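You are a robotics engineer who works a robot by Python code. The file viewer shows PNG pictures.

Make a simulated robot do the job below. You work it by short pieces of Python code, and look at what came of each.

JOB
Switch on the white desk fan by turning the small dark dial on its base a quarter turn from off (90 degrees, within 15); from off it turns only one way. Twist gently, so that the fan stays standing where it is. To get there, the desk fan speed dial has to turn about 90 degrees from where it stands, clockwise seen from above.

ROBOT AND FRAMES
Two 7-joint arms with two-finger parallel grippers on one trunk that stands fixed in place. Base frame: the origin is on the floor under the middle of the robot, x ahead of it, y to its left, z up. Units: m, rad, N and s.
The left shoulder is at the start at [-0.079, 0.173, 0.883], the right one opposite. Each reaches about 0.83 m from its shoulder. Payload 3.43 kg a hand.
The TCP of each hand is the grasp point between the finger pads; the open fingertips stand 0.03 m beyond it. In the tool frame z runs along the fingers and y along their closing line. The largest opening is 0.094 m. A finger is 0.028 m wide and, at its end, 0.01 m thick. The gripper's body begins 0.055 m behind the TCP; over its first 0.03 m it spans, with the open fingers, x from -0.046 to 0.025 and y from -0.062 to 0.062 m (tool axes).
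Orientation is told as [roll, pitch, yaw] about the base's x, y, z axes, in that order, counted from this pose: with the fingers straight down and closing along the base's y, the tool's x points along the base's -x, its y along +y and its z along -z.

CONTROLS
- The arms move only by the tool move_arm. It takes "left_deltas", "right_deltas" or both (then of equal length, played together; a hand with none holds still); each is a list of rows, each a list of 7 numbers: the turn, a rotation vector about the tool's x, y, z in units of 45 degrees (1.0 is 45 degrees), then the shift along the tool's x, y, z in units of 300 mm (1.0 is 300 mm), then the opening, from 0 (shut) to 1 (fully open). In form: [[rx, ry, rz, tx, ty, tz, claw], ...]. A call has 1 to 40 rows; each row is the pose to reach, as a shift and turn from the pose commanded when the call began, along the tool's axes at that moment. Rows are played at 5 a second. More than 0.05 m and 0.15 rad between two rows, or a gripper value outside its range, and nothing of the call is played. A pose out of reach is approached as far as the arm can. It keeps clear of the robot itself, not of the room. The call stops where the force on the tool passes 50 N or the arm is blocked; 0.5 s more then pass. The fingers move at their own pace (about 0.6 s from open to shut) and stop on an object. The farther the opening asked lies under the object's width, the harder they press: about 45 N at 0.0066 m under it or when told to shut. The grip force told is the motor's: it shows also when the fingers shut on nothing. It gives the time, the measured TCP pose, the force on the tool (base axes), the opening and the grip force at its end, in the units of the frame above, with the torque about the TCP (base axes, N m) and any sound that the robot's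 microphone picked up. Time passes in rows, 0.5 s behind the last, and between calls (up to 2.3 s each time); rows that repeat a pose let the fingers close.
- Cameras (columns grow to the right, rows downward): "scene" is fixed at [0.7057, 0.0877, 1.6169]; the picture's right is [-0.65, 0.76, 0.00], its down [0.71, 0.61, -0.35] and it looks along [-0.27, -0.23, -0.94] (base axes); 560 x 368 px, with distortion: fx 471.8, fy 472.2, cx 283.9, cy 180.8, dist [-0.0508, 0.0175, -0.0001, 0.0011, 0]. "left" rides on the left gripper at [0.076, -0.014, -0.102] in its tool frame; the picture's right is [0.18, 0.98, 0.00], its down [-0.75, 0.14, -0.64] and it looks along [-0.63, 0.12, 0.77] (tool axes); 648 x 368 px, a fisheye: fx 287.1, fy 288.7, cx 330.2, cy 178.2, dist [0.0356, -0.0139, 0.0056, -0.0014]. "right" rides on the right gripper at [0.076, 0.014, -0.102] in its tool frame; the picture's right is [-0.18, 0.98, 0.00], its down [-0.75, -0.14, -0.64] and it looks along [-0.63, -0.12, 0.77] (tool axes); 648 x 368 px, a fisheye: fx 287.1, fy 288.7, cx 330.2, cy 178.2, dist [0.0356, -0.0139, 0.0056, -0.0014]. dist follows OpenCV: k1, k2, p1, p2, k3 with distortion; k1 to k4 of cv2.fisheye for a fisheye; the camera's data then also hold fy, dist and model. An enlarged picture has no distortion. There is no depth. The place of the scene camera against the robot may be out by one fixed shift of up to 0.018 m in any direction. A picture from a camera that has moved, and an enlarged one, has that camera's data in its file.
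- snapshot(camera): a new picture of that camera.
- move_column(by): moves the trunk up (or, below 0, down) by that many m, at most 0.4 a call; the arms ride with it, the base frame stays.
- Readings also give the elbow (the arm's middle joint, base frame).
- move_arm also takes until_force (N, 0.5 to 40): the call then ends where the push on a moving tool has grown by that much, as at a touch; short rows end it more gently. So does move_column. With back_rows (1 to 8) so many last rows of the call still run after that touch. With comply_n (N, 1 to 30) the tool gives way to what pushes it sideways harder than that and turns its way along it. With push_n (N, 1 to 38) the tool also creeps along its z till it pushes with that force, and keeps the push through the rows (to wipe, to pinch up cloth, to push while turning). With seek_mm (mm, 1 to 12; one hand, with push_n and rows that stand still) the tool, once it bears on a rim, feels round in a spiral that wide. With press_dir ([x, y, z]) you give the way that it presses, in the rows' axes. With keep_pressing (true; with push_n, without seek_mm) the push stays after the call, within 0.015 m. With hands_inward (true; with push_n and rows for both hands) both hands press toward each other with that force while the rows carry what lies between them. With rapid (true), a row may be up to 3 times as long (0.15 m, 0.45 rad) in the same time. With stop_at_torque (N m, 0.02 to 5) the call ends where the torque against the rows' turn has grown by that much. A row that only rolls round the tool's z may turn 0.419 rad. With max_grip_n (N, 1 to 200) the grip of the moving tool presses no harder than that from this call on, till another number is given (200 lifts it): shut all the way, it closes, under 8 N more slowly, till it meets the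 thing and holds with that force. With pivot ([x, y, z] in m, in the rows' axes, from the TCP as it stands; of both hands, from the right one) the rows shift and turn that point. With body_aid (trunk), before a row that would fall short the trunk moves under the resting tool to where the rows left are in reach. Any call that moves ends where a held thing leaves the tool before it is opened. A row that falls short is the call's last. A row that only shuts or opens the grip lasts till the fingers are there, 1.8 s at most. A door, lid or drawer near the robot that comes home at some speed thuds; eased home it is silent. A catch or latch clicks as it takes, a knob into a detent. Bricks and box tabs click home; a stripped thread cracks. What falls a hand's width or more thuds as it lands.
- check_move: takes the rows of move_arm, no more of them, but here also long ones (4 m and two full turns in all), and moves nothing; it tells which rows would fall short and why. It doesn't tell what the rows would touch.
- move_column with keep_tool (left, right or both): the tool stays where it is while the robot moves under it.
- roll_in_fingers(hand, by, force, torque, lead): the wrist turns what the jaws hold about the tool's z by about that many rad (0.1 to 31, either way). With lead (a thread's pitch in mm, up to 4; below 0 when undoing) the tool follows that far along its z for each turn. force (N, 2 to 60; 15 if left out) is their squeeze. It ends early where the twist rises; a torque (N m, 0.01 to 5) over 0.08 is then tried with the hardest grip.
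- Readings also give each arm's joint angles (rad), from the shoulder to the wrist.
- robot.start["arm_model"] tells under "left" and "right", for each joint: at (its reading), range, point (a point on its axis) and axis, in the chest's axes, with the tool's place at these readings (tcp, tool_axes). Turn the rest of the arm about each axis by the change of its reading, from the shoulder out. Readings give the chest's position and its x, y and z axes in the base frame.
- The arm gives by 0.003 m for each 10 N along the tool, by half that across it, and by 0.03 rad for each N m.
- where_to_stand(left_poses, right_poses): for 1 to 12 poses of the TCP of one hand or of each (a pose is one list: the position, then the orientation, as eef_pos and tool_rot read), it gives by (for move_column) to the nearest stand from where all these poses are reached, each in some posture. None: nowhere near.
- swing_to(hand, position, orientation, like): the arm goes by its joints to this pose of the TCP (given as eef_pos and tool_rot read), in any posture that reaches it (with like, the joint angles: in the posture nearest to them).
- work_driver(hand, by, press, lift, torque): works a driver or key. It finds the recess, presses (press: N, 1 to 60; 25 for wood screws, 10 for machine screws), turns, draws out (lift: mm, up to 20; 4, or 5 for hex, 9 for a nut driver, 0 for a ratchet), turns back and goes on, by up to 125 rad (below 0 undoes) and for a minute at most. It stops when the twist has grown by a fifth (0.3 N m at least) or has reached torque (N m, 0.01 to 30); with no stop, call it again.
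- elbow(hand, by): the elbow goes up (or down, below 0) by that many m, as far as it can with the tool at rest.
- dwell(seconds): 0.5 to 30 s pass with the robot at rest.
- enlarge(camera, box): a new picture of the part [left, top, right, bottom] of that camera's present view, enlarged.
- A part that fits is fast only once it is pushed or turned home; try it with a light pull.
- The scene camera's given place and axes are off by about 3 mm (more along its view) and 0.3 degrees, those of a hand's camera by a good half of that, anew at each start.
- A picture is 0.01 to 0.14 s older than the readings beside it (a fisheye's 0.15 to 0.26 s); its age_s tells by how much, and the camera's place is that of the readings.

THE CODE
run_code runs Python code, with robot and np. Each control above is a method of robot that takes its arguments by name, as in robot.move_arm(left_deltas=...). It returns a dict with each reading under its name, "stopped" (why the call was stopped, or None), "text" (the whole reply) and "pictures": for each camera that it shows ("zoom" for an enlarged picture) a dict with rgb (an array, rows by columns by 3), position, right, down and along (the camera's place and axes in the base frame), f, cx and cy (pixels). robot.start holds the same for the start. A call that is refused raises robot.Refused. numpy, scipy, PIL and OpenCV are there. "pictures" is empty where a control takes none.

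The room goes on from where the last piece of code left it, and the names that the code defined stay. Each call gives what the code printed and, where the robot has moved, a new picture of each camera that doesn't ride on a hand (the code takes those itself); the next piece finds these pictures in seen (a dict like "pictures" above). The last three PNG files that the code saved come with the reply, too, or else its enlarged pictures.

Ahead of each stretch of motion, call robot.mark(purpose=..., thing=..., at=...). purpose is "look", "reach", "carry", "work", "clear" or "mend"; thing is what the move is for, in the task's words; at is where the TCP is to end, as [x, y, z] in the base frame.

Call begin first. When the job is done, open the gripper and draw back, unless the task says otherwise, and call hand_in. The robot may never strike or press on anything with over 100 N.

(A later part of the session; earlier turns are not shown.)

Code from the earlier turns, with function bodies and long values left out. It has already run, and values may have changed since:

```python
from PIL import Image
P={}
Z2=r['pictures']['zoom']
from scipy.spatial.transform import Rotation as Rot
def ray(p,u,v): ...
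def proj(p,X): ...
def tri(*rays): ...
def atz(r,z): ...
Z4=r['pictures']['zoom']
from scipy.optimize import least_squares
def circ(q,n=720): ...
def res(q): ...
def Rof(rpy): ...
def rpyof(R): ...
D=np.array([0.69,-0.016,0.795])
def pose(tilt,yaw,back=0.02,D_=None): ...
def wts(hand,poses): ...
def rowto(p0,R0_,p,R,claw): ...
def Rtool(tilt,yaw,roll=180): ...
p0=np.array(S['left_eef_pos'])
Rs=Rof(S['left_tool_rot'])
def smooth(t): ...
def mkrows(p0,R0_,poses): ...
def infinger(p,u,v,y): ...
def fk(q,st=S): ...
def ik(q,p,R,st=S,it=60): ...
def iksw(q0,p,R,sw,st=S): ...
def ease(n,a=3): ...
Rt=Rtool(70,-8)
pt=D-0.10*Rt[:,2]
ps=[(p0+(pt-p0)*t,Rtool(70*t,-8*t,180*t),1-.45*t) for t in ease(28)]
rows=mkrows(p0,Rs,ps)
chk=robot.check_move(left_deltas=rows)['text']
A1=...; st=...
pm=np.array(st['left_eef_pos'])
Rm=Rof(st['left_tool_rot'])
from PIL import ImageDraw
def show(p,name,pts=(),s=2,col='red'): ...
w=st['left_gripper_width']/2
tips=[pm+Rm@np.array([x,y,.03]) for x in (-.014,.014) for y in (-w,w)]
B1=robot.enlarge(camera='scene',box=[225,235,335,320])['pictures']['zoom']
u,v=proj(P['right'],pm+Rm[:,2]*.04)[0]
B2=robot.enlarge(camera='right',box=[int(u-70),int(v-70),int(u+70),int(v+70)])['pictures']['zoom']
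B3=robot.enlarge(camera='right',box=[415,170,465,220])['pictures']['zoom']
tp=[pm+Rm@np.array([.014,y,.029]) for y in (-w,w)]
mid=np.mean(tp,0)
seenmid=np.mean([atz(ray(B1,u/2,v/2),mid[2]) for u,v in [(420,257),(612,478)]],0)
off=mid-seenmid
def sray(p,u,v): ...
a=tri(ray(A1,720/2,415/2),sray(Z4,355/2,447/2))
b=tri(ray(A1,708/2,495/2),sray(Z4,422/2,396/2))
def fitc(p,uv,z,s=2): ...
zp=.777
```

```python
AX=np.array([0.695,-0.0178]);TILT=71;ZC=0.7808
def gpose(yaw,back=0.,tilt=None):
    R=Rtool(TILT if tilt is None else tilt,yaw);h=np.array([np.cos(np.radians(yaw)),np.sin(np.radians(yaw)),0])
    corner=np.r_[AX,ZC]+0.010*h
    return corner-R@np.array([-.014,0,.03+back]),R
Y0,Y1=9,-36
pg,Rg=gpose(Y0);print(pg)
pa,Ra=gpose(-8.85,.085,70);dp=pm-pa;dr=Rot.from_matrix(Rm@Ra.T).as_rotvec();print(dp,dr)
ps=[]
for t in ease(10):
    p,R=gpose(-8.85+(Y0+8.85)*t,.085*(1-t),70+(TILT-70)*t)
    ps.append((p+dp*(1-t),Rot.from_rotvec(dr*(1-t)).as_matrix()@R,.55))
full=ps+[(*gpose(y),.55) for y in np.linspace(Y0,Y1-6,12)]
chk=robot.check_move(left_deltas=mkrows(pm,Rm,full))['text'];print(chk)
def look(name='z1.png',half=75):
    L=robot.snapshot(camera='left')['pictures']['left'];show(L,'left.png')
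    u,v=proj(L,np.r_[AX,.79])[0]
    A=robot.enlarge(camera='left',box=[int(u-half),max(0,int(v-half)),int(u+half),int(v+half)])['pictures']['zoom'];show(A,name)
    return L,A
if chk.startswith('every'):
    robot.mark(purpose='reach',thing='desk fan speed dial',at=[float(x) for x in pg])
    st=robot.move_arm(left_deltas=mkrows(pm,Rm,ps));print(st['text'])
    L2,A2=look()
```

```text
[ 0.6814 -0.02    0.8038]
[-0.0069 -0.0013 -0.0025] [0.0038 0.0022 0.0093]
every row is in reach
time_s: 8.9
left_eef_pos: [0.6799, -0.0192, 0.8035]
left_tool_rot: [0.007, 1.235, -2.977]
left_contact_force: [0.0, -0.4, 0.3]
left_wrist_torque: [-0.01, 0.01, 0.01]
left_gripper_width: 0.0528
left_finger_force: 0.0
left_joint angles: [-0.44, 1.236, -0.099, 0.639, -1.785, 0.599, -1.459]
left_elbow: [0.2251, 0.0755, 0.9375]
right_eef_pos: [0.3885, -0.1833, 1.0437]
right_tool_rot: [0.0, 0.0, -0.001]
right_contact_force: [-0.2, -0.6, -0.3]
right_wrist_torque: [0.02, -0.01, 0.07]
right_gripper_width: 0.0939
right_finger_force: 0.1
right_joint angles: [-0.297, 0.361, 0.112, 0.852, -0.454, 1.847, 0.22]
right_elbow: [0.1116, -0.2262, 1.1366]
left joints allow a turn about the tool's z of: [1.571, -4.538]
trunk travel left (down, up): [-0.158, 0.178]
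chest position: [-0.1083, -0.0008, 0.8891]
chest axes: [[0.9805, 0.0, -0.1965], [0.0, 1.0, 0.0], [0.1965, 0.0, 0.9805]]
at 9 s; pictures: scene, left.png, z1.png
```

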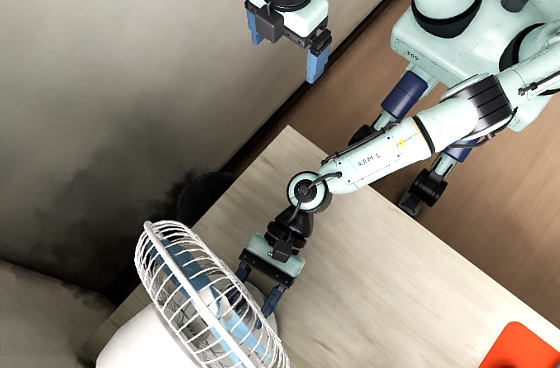

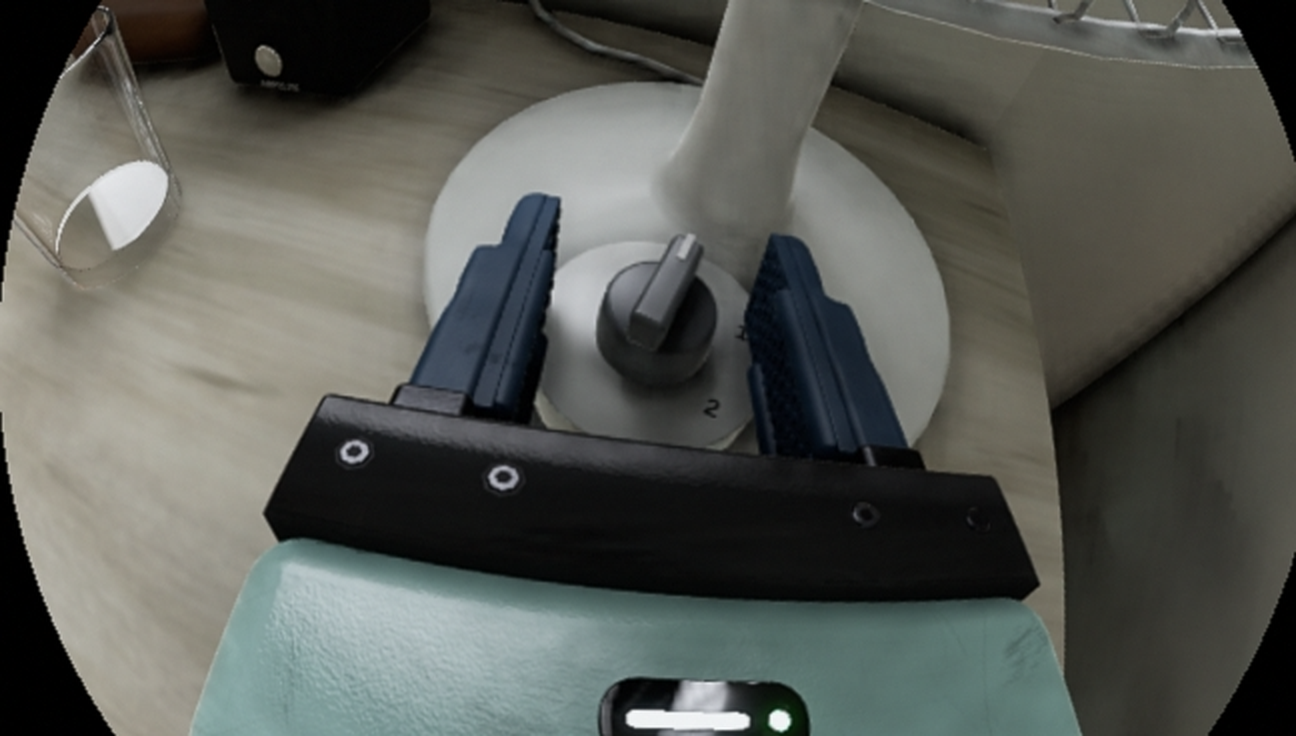

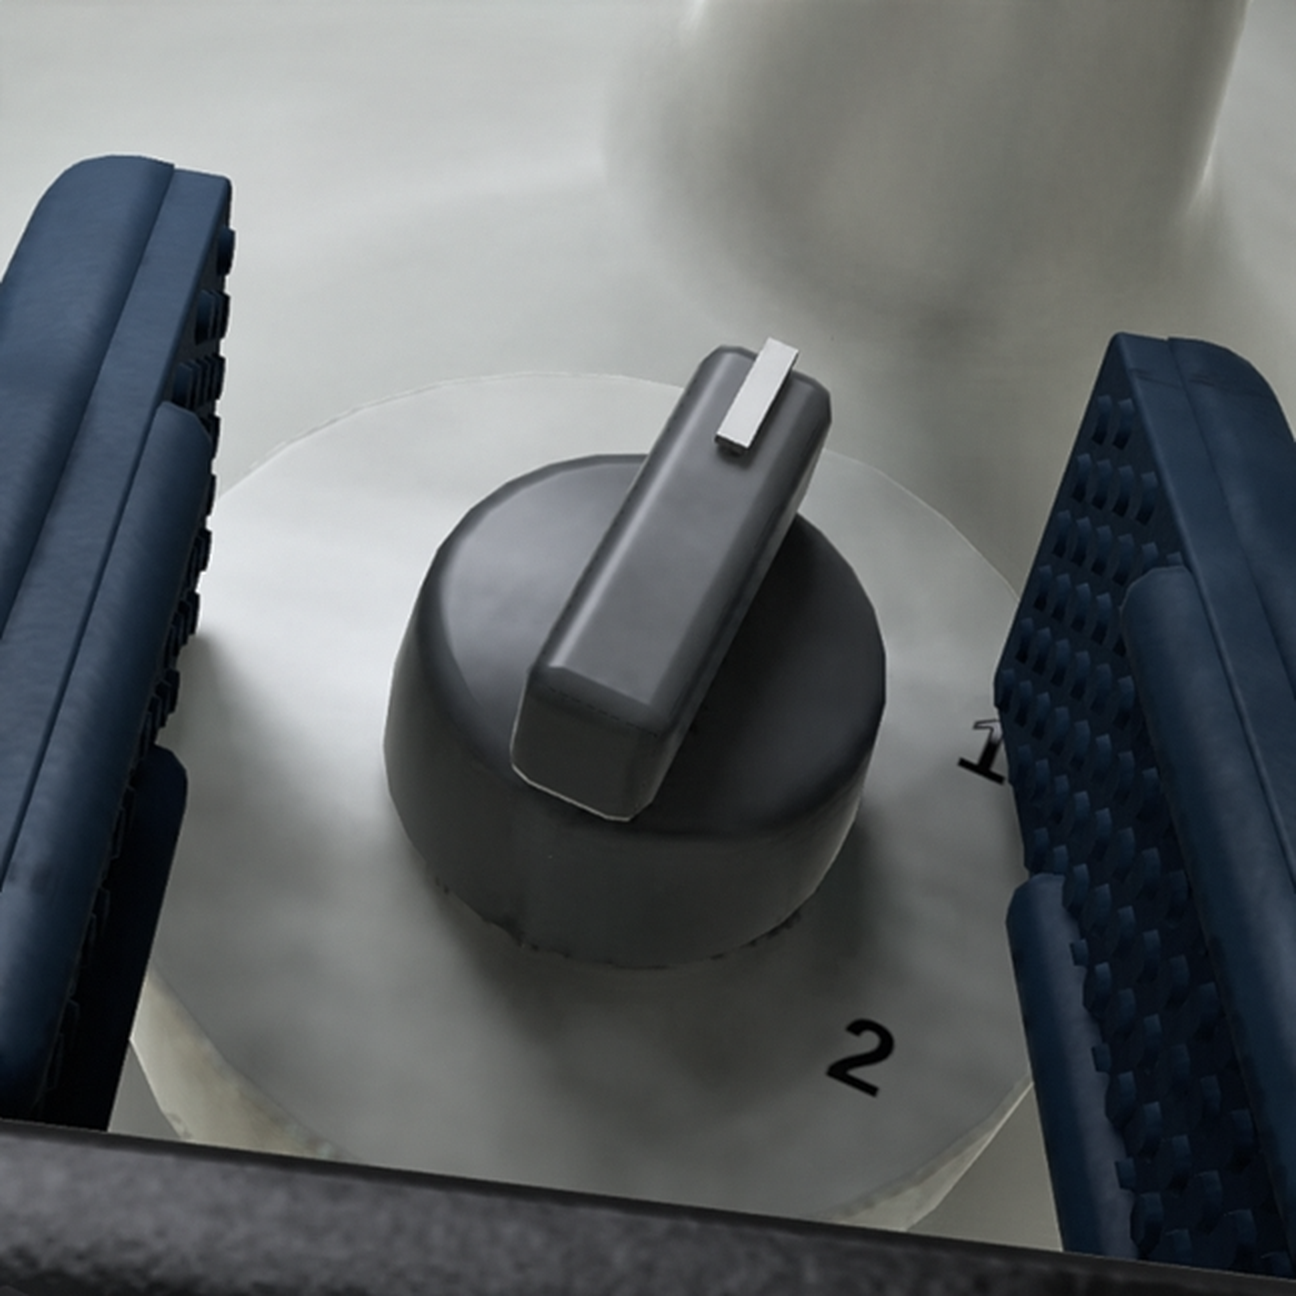

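```python
pm=np.array(st['left_eef_pos']);Rm=Rof(st['left_tool_rot'])
print('2',tri(ray(A1,915/2,1035/2),ray(A2,863/2,1056/2)))
print('mk',tri(ray(A1,720/2,415/2),ray(A2,785/2,344/2)),tri(ray(A1,708/2,495/2),ray(A2,732/2,440/2)))
kb=[(384,745),(397,815),(437,885),(490,925),(550,955),(630,968),(720,957),(790,922),(835,858)]
for z in [.775,.777,.779]:
    c,e=fitc(A2,kb,z);print(z,c,e,'in tool',Rm.T@(np.r_[c[:2],z+.01]-pm))
a,b=[atz(ray(A2,u/2,v/2),.804) for u,v in [(785,344),(732,440)]];print(np.degrees(np.arctan2(*(a-b)[1::-1])))
c=[atz(ray(A2,u/2,v/2),.802) for u,v in [(705,360),(830,400),(668,728),(530,680)]];d=(c[0]+c[1]-c[2]-c[3]);print(np.mean(c,0),np.degrees(np.arctan2(d[1],d[0])))
# finger corners in tool frame, at x=+-0.0135
for u,v,x in [(228,178,.0135),(1117,334,.0135),(997,690,-.0135),(195,625,-.0135)]:
    o,d=ray(A2,u/2,v/2);o=Rm.T@(o-pm);d=Rm.T@d;print(o+d*(x-o[0])/d[0])
```

```text
2 (array([ 0.6816, -0.0387,  0.773 ]), [0.00020678390593797293, 0.0002067839059378783])
mk (array([ 0.7126, -0.0206,  0.8022]), [0.0005063944555275702, 0.0005063944555275944]) (array([ 0.7038, -0.019 ,  0.8021]), [0.0005011924103962605, 0.000501192410396295])
0.775 [ 0.6978 -0.0177  0.0163] 0.0002084820989368616 in tool [-0.0116  0.0013  0.023 ]
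0.777 [ 0.6964 -0.0177  0.016 ] 0.00020538429655134888 in tool [-0.0101  0.0011  0.0211]
0.779 [ 0.6951 -0.0177  0.0158] 0.00020228649420682768 in tool [-0.0087  0.0008  0.0192]
-10.438909145776941
[ 0.6964 -0.0175  0.802 ] -9.399545678021996
[ 0.0135 -0.0289  0.0323]
[0.0135 0.0267 0.0322]
[-0.0135  0.0265  0.0306]
[-0.0135 -0.028   0.0239]
at 9 s; pictures: none, as the robot has not moved
```

```python
AX=np.array([0.697,-0.0187]);ZC=0.7803
pg,Rg=gpose(Y0);print(pg,pg-pm)
robot.mark(purpose='reach',thing='desk fan speed dial',at=[float(x) for x in pg])
st=robot.move_arm(left_deltas=mkrows(pm,Rm,[(pg,Rg,.45),(pg,Rg,0.)]),max_grip_n=20);print(st['text'])
L3,A3=look()
print(robot.check_move(left_deltas=mkrows(pg,Rg,[(*gpose(Y0+(Y1-Y0)*t),0.) for t in ease(16)]))['text'])
```

```text
[ 0.6834 -0.0209  0.8033] [ 0.0035 -0.0017 -0.0002]
time_s: 10.4
left_eef_pos: [0.6847, -0.0204, 0.8035]
left_tool_rot: [0.007, 1.245, -2.976]
left_contact_force: [-0.2, 0.0, 0.8]
left_wrist_torque: [-0.03, -0.04, -0.04]
left_gripper_width: 0.0303
left_finger_force: 18.1
left_joint angles: [-0.435, 1.267, -0.094, 0.581, -1.768, 0.595, -1.492]
left_elbow: [0.2262, 0.0705, 0.9319]
right_eef_pos: [0.3885, -0.1833, 1.0437]
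right_tool_rot: [0.0, 0.0, -0.001]
right_contact_force: [-0.2, 1.1, -0.2]
right_wrist_torque: [-0.01, 0.02, 0.01]
right_gripper_width: 0.0939
right_finger_force: 0.0
right_joint angles: [-0.297, 0.361, 0.112, 0.852, -0.454, 1.847, 0.22]
right_elbow: [0.1116, -0.2262, 1.1366]
left joints allow a turn about the tool's z of: [1.396, -4.538]
trunk travel left (down, up): [-0.158, 0.178]
chest position: [-0.1084, -0.0008, 0.8891]
chest axes: [[0.9805, 0.0, -0.1965], [0.0, 1.0, 0.0], [0.1965, 0.0, 0.9805]]
every row is in reach
at 10 s; pictures: scene, left.png, z1.png
```

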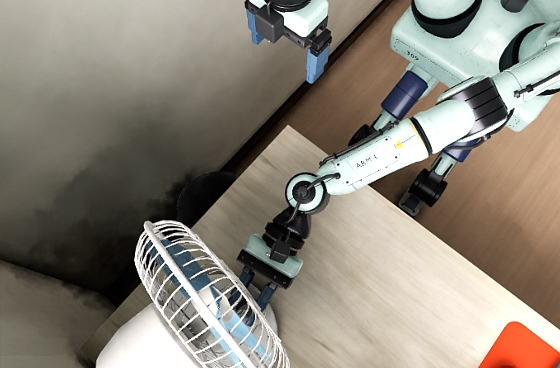

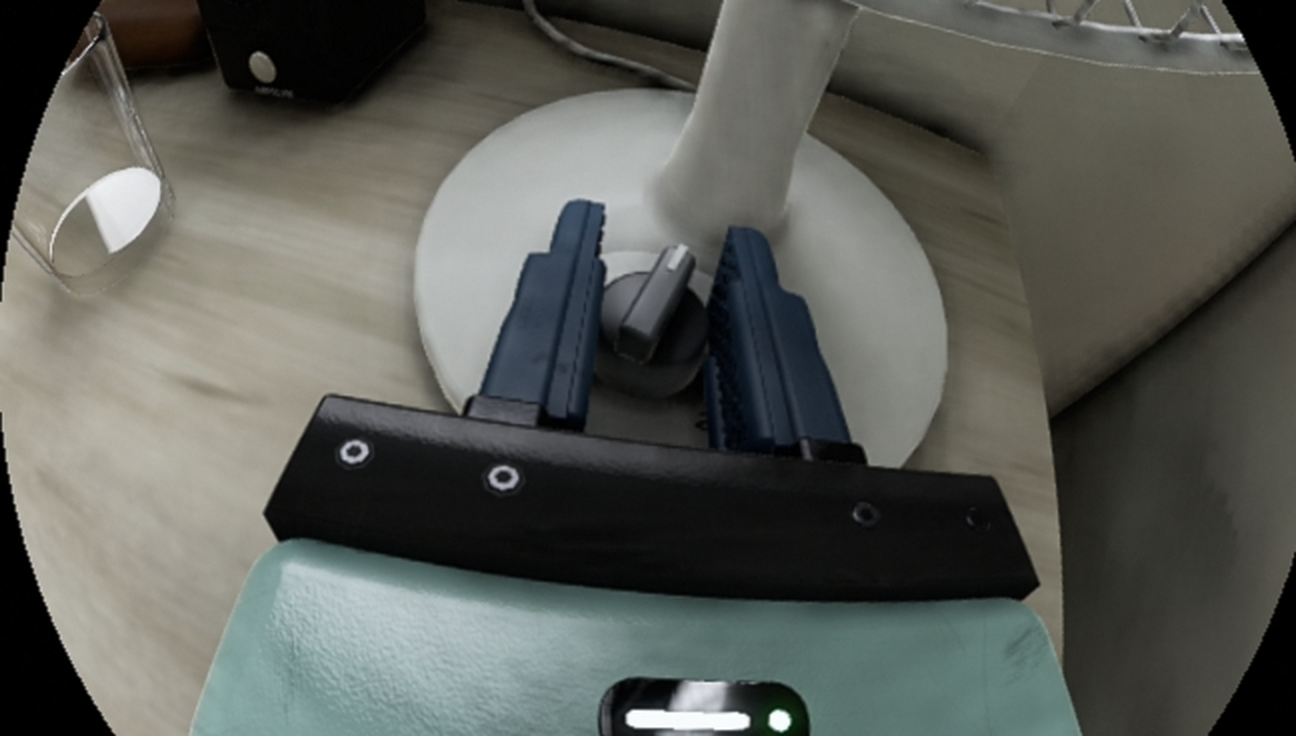

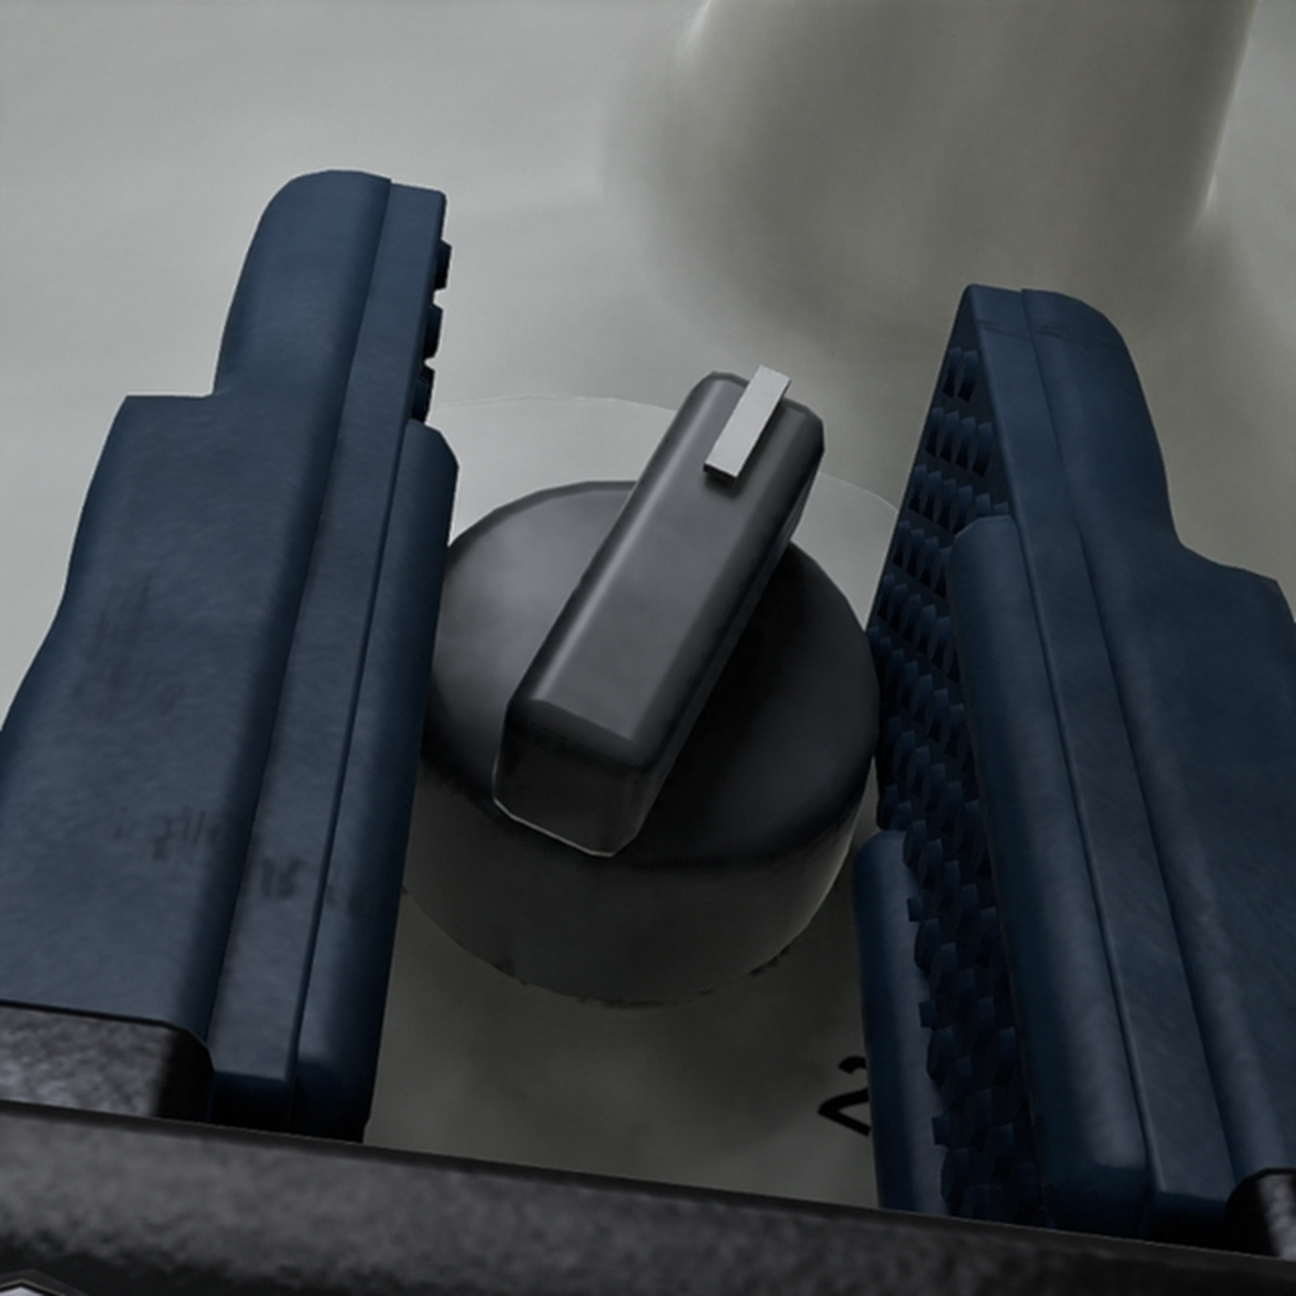

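```python
ps=[(*gpose(Y0+(Y1-Y0)*t),0.) for t in ease(16)]
robot.mark(purpose='work',thing='desk fan speed dial',at=[float(x) for x in ps[-1][0]])
st=robot.move_arm(left_deltas=mkrows(pg,Rg,ps),until_force=14);print(st['text'],st['stopped'],ps[-1][0])
L4,A4=look()
```

```text
time_s: 14.3
left_eef_pos: [0.6871, -0.0116, 0.8029]
left_tool_rot: [-0.003, 1.241, 2.508]
left_contact_force: [-1.4, -3.1, 1.3]
left_wrist_torque: [-0.03, 0.04, -0.01]
left_gripper_width: 0.0302
left_finger_force: 17.9
left_joint angles: [-0.038, 1.187, 0.475, 0.6, -2.793, -0.29, -1.274]
left_elbow: [0.2422, 0.1783, 0.9158]
right_eef_pos: [0.3884, -0.1835, 1.0437]
right_tool_rot: [0.0, 0.0, -0.001]
right_contact_force: [-1.0, 0.0, 0.1]
right_wrist_torque: [0.0, -0.02, -0.01]
right_gripper_width: 0.0939
right_finger_force: 0.1
right_joint angles: [-0.297, 0.361, 0.112, 0.85, -0.454, 1.847, 0.22]
right_elbow: [0.1116, -0.2262, 1.1366]
left joints allow a turn about the tool's z of: [1.745, -4.712]
trunk travel left (down, up): [-0.158, 0.178]
chest position: [-0.1085, -0.001, 0.8889]
chest axes: [[0.9805, 0.0, -0.1964], [0.0, 1.0, 0.0002], [0.1964, -0.0002, 0.9805]] None [ 0.6858 -0.0106  0.8033]
at 15 s; pictures: scene, left.png, z1.png
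```

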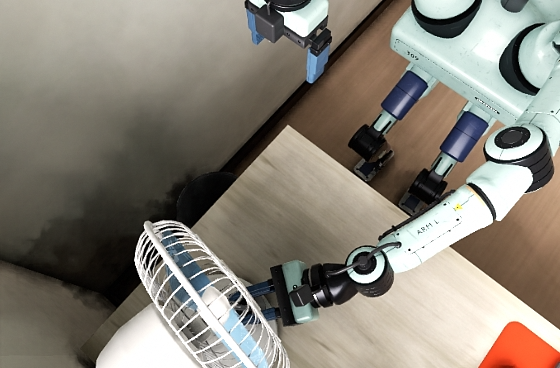

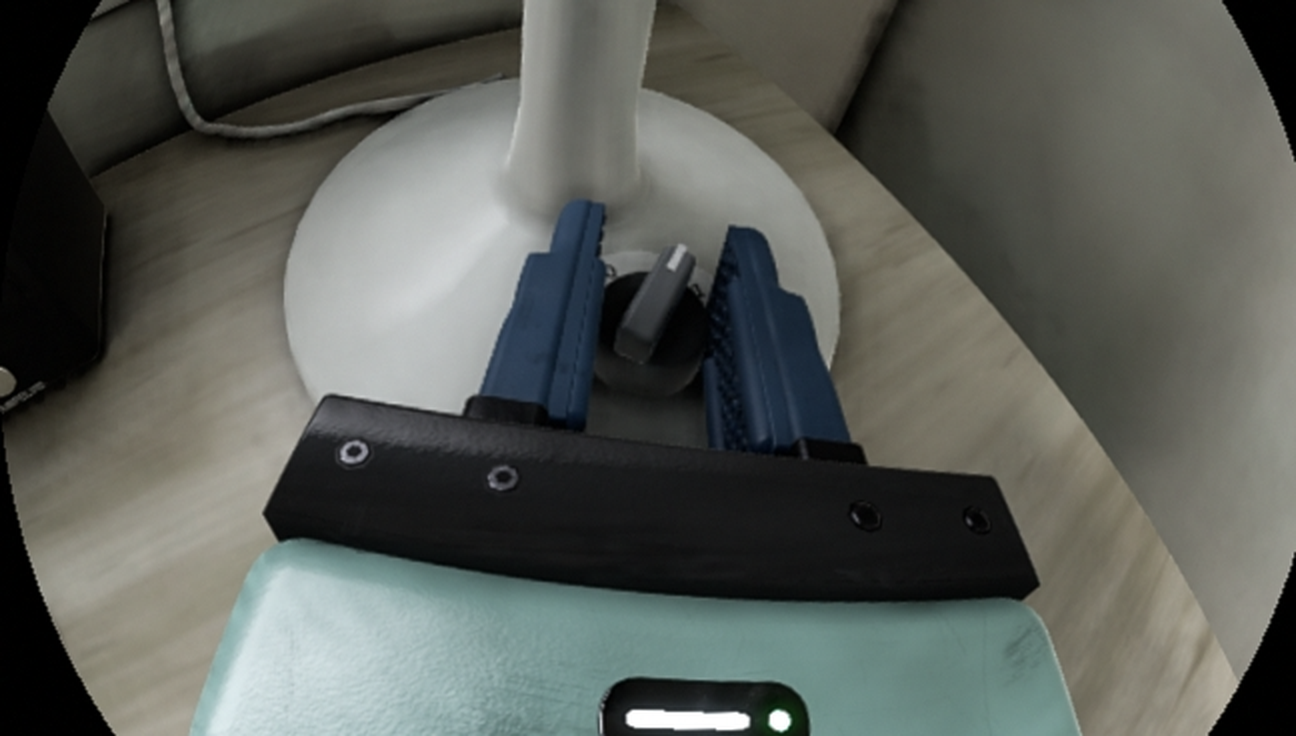

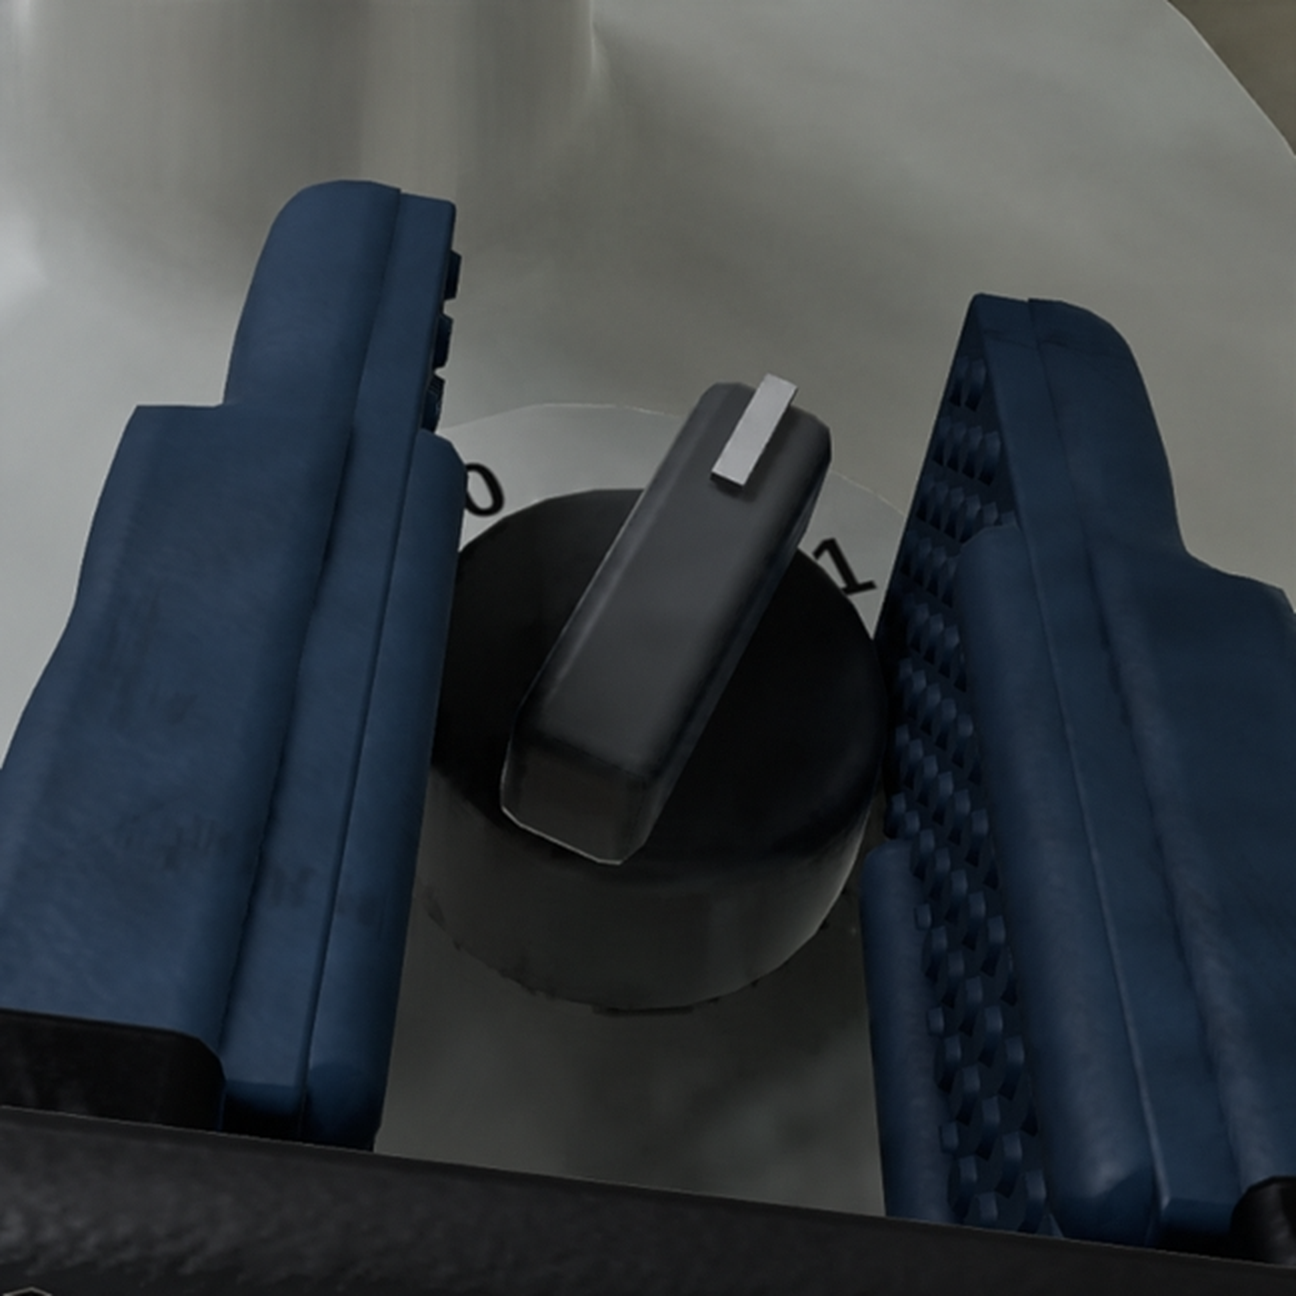

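```python
pe,Re=gpose(Y1)
AX=AX+np.array([-0.0006,-0.0001])
pg,Rg=gpose(Y0)
ps=[(pe,Re,.52)]+[(*gpose(Y1+(Y0-Y1)*t),.52) for t in ease(10)]+[(pg,Rg,0.)]
rows=mkrows(pe,Re,ps)
chk=robot.check_move(left_deltas=mkrows(pe,Re,ps+[(*gpose(Y0+(Y1-Y0)*t),0.) for t in ease(16)]))['text'];print(chk)
if chk.startswith('every'):
    robot.mark(purpose='reach',thing='desk fan speed dial',at=[float(x) for x in pg])
    st=robot.move_arm(left_deltas=rows,max_grip_n=20);print(st['text'],st['stopped'])
    L5,A5=look()
```

```text
every row is in reach
time_s: 20.9
left_eef_pos: [0.684, -0.0201, 0.8024]
left_tool_rot: [0.006, 1.246, -2.979]
left_contact_force: [0.3, 0.1, 0.3]
left_wrist_torque: [-0.01, 0.04, -0.02]
left_gripper_width: 0.0309
left_finger_force: 18.4
left_joint angles: [-0.319, 1.276, 0.319, 0.595, -2.103, 0.705, -1.546]
left_elbow: [0.2318, 0.0894, 0.9184]
right_eef_pos: [0.3885, -0.1832, 1.0437]
right_tool_rot: [0.0, 0.0, -0.001]
right_contact_force: [0.2, 0.4, -0.4]
right_wrist_torque: [-0.02, 0.03, 0.02]
right_gripper_width: 0.0939
right_finger_force: 0.1
right_joint angles: [-0.297, 0.36, 0.11, 0.855, -0.454, 1.843, 0.22]
right_elbow: [0.1138, -0.2299, 1.1389]
left joints allow a turn about the tool's z of: [1.396, -4.887]
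trunk travel left (down, up): [-0.158, 0.178]
chest position: [-0.1075, 0.0001, 0.8893]
chest axes: [[0.9805, 0.0, -0.1963], [0.0, 1.0, 0.0], [0.1963, 0.0, 0.9805]] None
at 22 s; pictures: scene, left.png, z1.png
```

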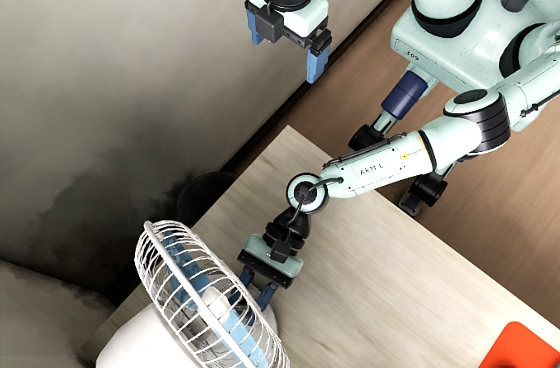

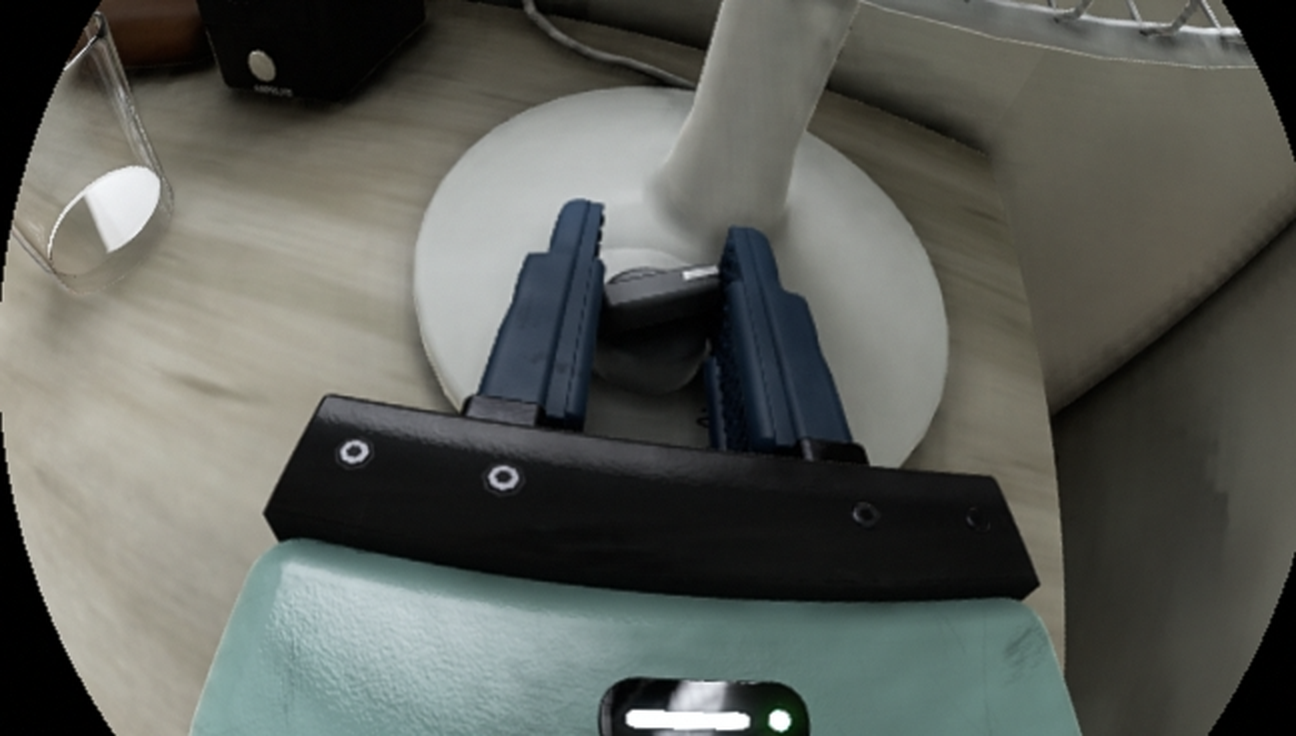

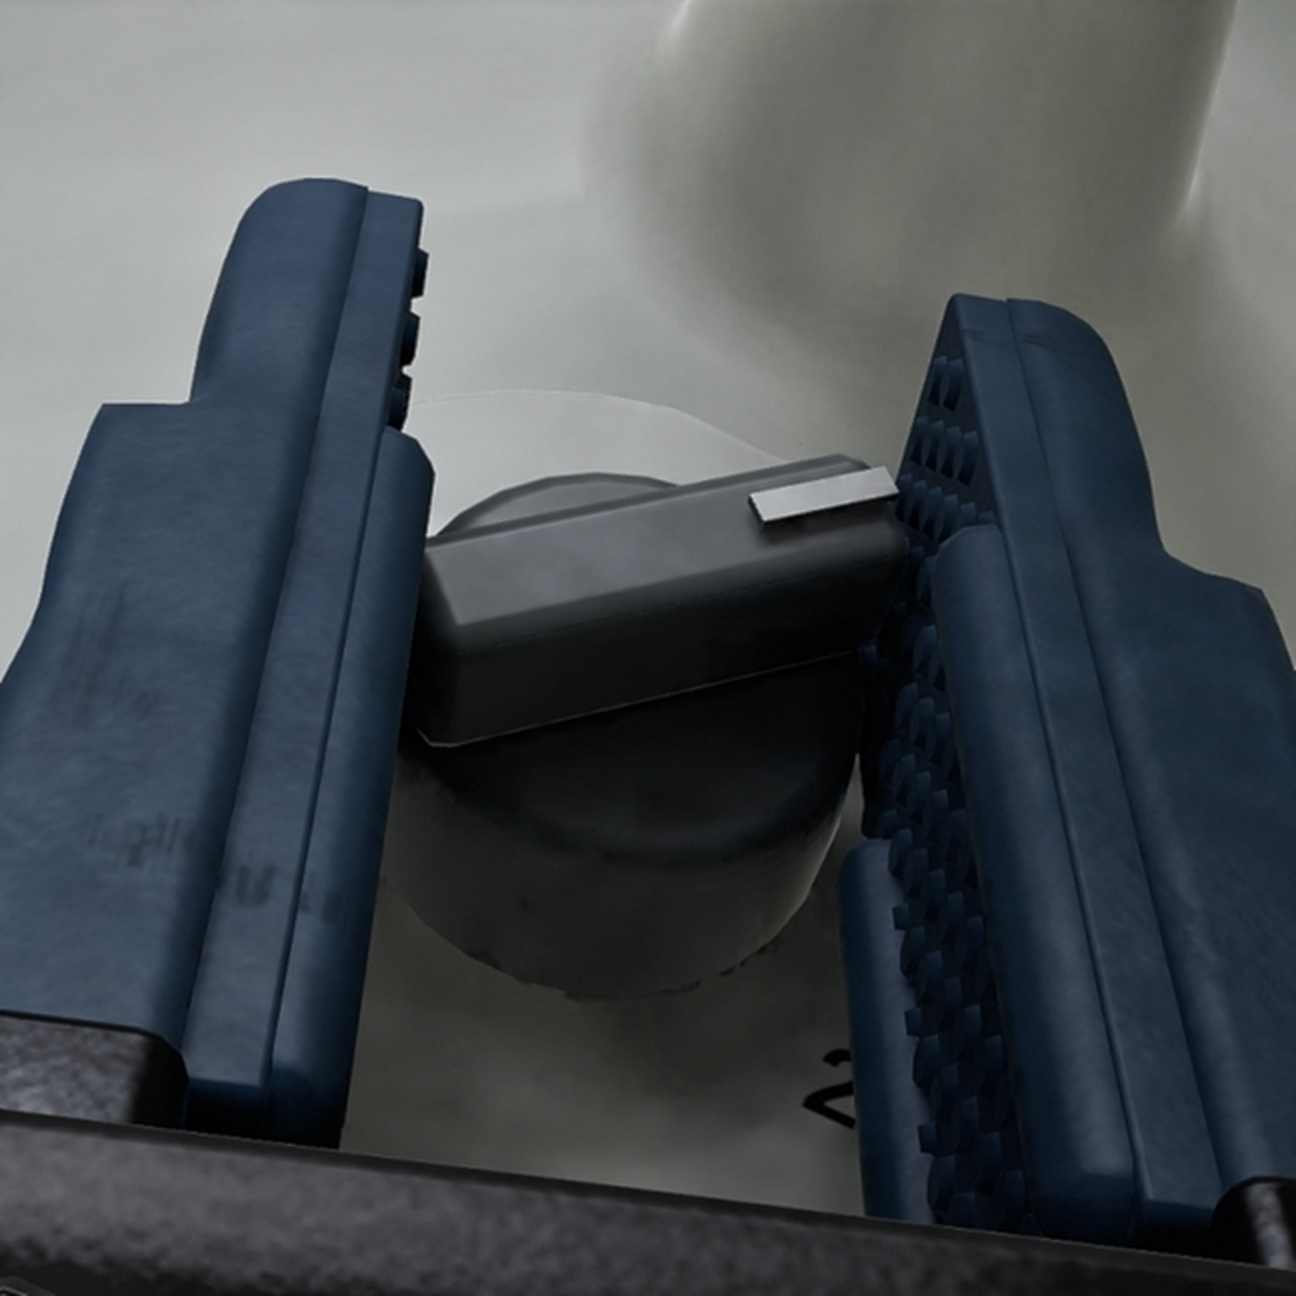

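```python
def ang(A,near,far,z=.803):
    a,b=[atz(ray(A,u/2,v/2),z) for u,v in (far,near)];d=a-b;return np.degrees(np.arctan2(d[1],d[0]))
a1=ang(A5,(757,507),(892,480));a2=ang(A5,(445,746),(855,651),.791);print(a1,a2)
now=(a1+a2)/2;rest=90-(-9.8-now);print('rest',rest)
if 38<rest<50:
    Y2=Y0-rest
    ps=[(*gpose(Y0+(Y2-Y0)*t),0.) for t in ease(16)]
    robot.mark(purpose='work',thing='desk fan speed dial',at=[float(x) for x in ps[-1][0]])
    st=robot.move_arm(left_deltas=mkrows(pg,Rg,ps),until_force=14);print(st['text'],st['stopped'],ps[-1][0])
    L6,A6=look()
```

```text
-56.27863104315262 -55.93681474548129
rest 43.69227710568305
time_s: 25.6
left_eef_pos: [0.6856, -0.0112, 0.8034]
left_tool_rot: [0.005, 1.24, 2.542]
left_contact_force: [-1.8, -4.0, 0.7]
left_wrist_torque: [-0.01, 0.02, -0.02]
left_gripper_width: 0.0309
left_finger_force: 19.2
left_joint angles: [-0.084, 1.15, 0.298, 0.651, -2.44, -0.264, -1.464]
left_elbow: [0.2431, 0.1764, 0.9306]
right_eef_pos: [0.3885, -0.1835, 1.0436]
right_tool_rot: [0.0, 0.0, -0.001]
right_contact_force: [-0.8, -0.5, 0.7]
right_wrist_torque: [-0.01, 0.01, -0.03]
right_gripper_width: 0.0939
right_finger_force: 0.1
right_joint angles: [-0.297, 0.361, 0.112, 0.853, -0.454, 1.845, 0.22]
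right_elbow: [0.1138, -0.2299, 1.1389]
left joints allow a turn about the tool's z of: [1.745, -4.712]
trunk travel left (down, up): [-0.158, 0.178]
chest position: [-0.1076, -0.0002, 0.8888]
chest axes: [[0.9805, 0.0001, -0.1964], [0.0, 1.0, 0.0003], [0.1964, -0.0003, 0.9805]]
heard: click None [ 0.685  -0.0109  0.8033]
at 26 s; pictures: scene, left.png, z1.png
```

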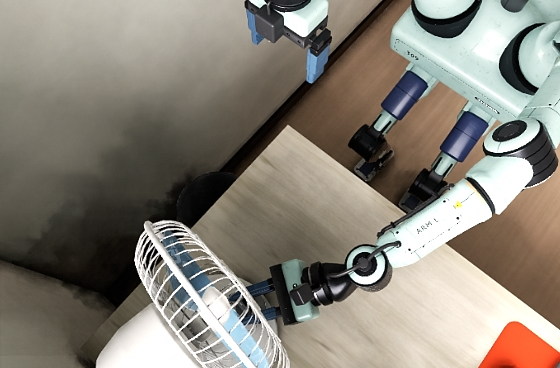

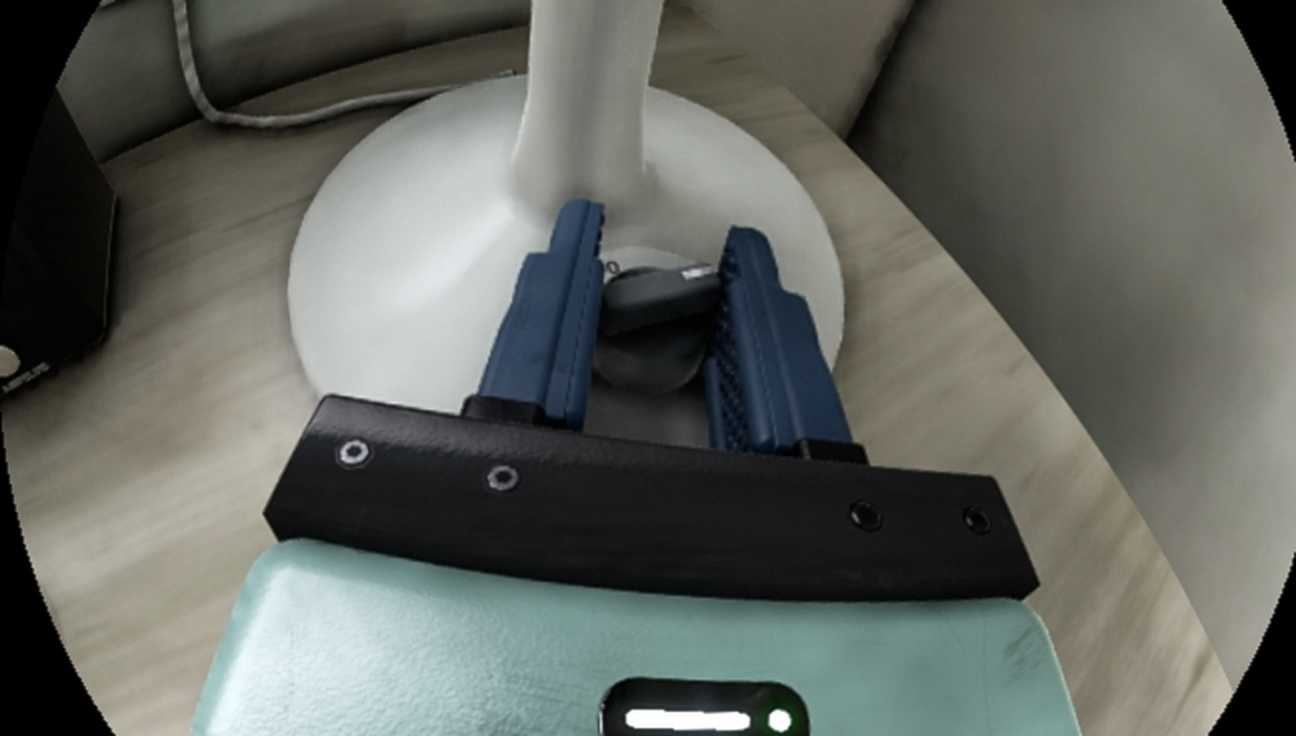

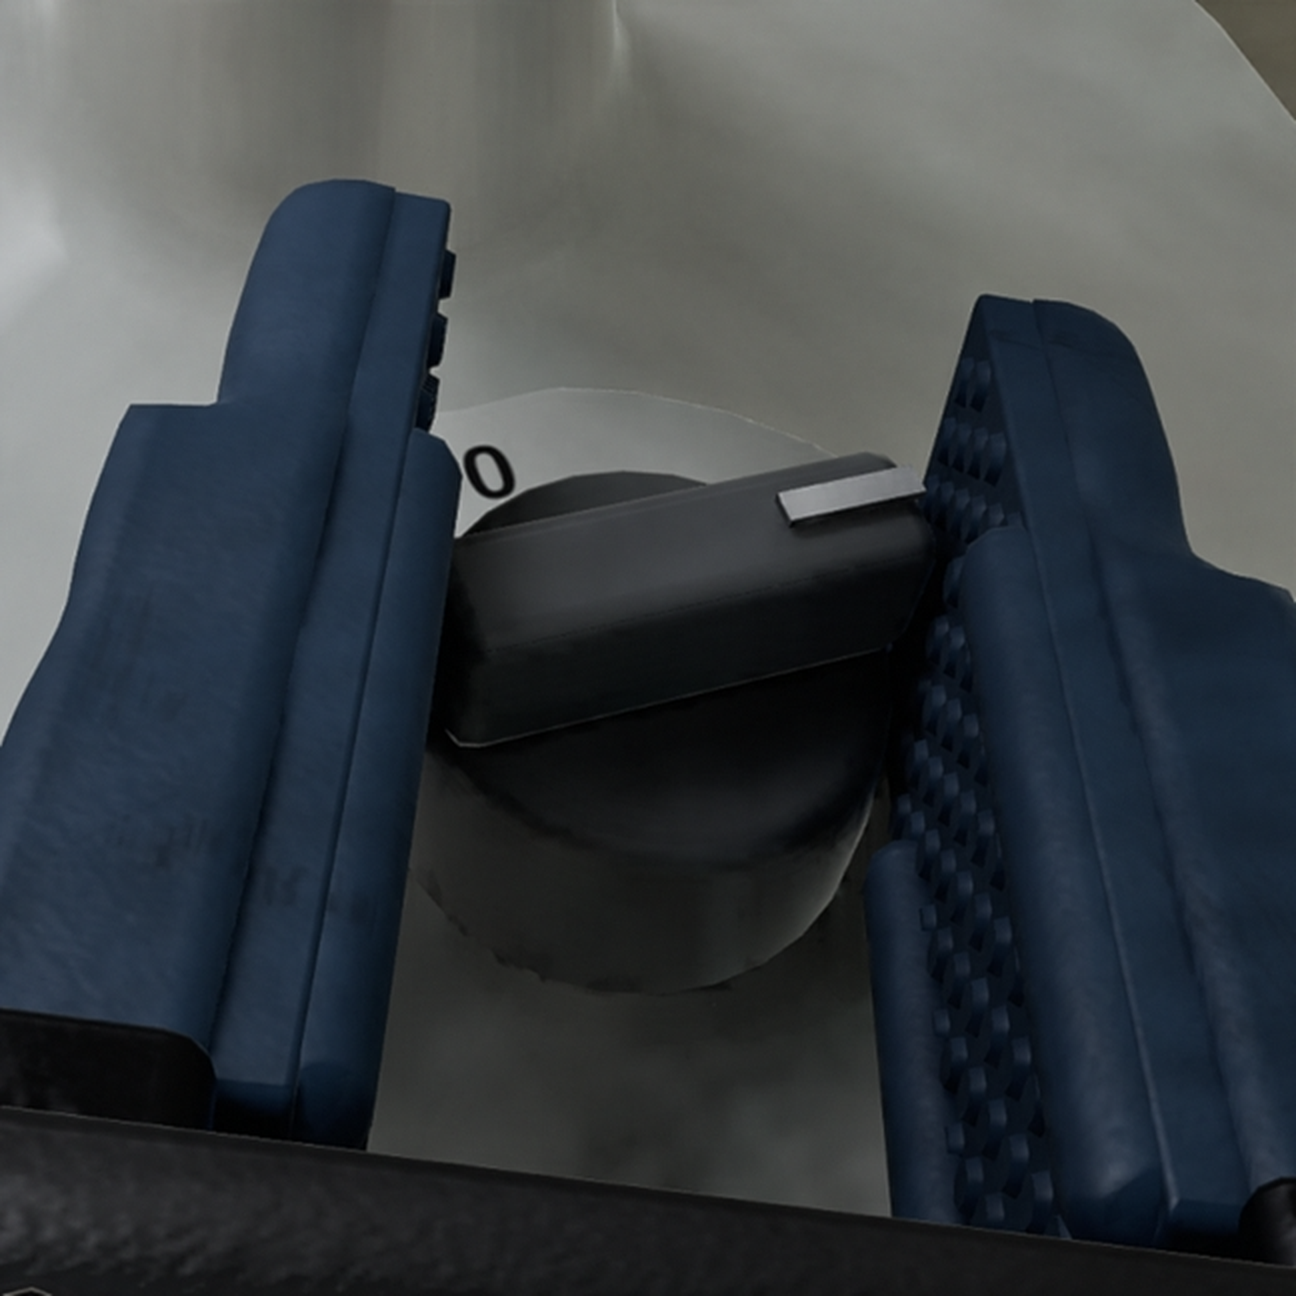

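```python
a1=ang(A6,(785,507),(920,479));a2=ang(A6,(475,747),(885,648),.791);tot=-9.8-(a1+a2)/2;print(a1,a2,tot)
if abs(tot-90)<6:
    pe,Re=gpose(Y2)
    ps=[(pe,Re,.6)]
    for t in ease(10):
        p,R=gpose(Y2,.15*t);ps.append((p+np.array([0,0,.02*t]),R,.6+.4*t))
    rows=mkrows(pe,Re,ps);chk=robot.check_move(left_deltas=rows)['text'];print(chk)
    if chk.startswith('every'):
        robot.mark(purpose='clear',thing='desk fan speed dial',at=[float(x) for x in ps[-1][0]])
        st=robot.move_arm(left_deltas=rows);print(st['text'],st['stopped'])
        L7,A7=look(half=45)
        E=robot.enlarge(camera='scene',box=[215,285,285,331])['pictures']['zoom'];show(E,'z2.png')
```

```text
-99.57515319821724 -99.09415133135803 89.53465226478764
every row is in reach
time_s: 31.4
left_eef_pos: [0.5698, 0.0708, 0.8699]
left_tool_rot: [-0.006, 1.245, 2.532]
left_contact_force: [0.2, 0.3, -0.5]
left_wrist_torque: [-0.02, -0.01, 0.03]
left_gripper_width: 0.093
left_finger_force: 0.2
left_joint angles: [0.548, 0.759, 1.011, 1.555, -2.45, 0.087, -1.759]
left_elbow: [0.168, 0.3402, 1.0137]
right_eef_pos: [0.3885, -0.1832, 1.0437]
right_tool_rot: [0.0, 0.0, -0.001]
right_contact_force: [-0.2, 0.1, -0.4]
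right_wrist_torque: [-0.02, -0.04, 0.04]
right_gripper_width: 0.0939
right_finger_force: 0.0
right_joint angles: [-0.297, 0.361, 0.112, 0.853, -0.454, 1.845, 0.22]
right_elbow: [0.1138, -0.2299, 1.1389]
left joints allow a turn about the tool's z of: [1.571, -6.283]
trunk travel left (down, up): [-0.158, 0.178]
chest position: [-0.1075, 0.0001, 0.8888]
chest axes: [[0.9805, 0.0, -0.1964], [0.0, 1.0, 0.0], [0.1964, 0.0, 0.9805]] None
at 31 s; pictures: scene, left.png, z1.png, z2.png
```

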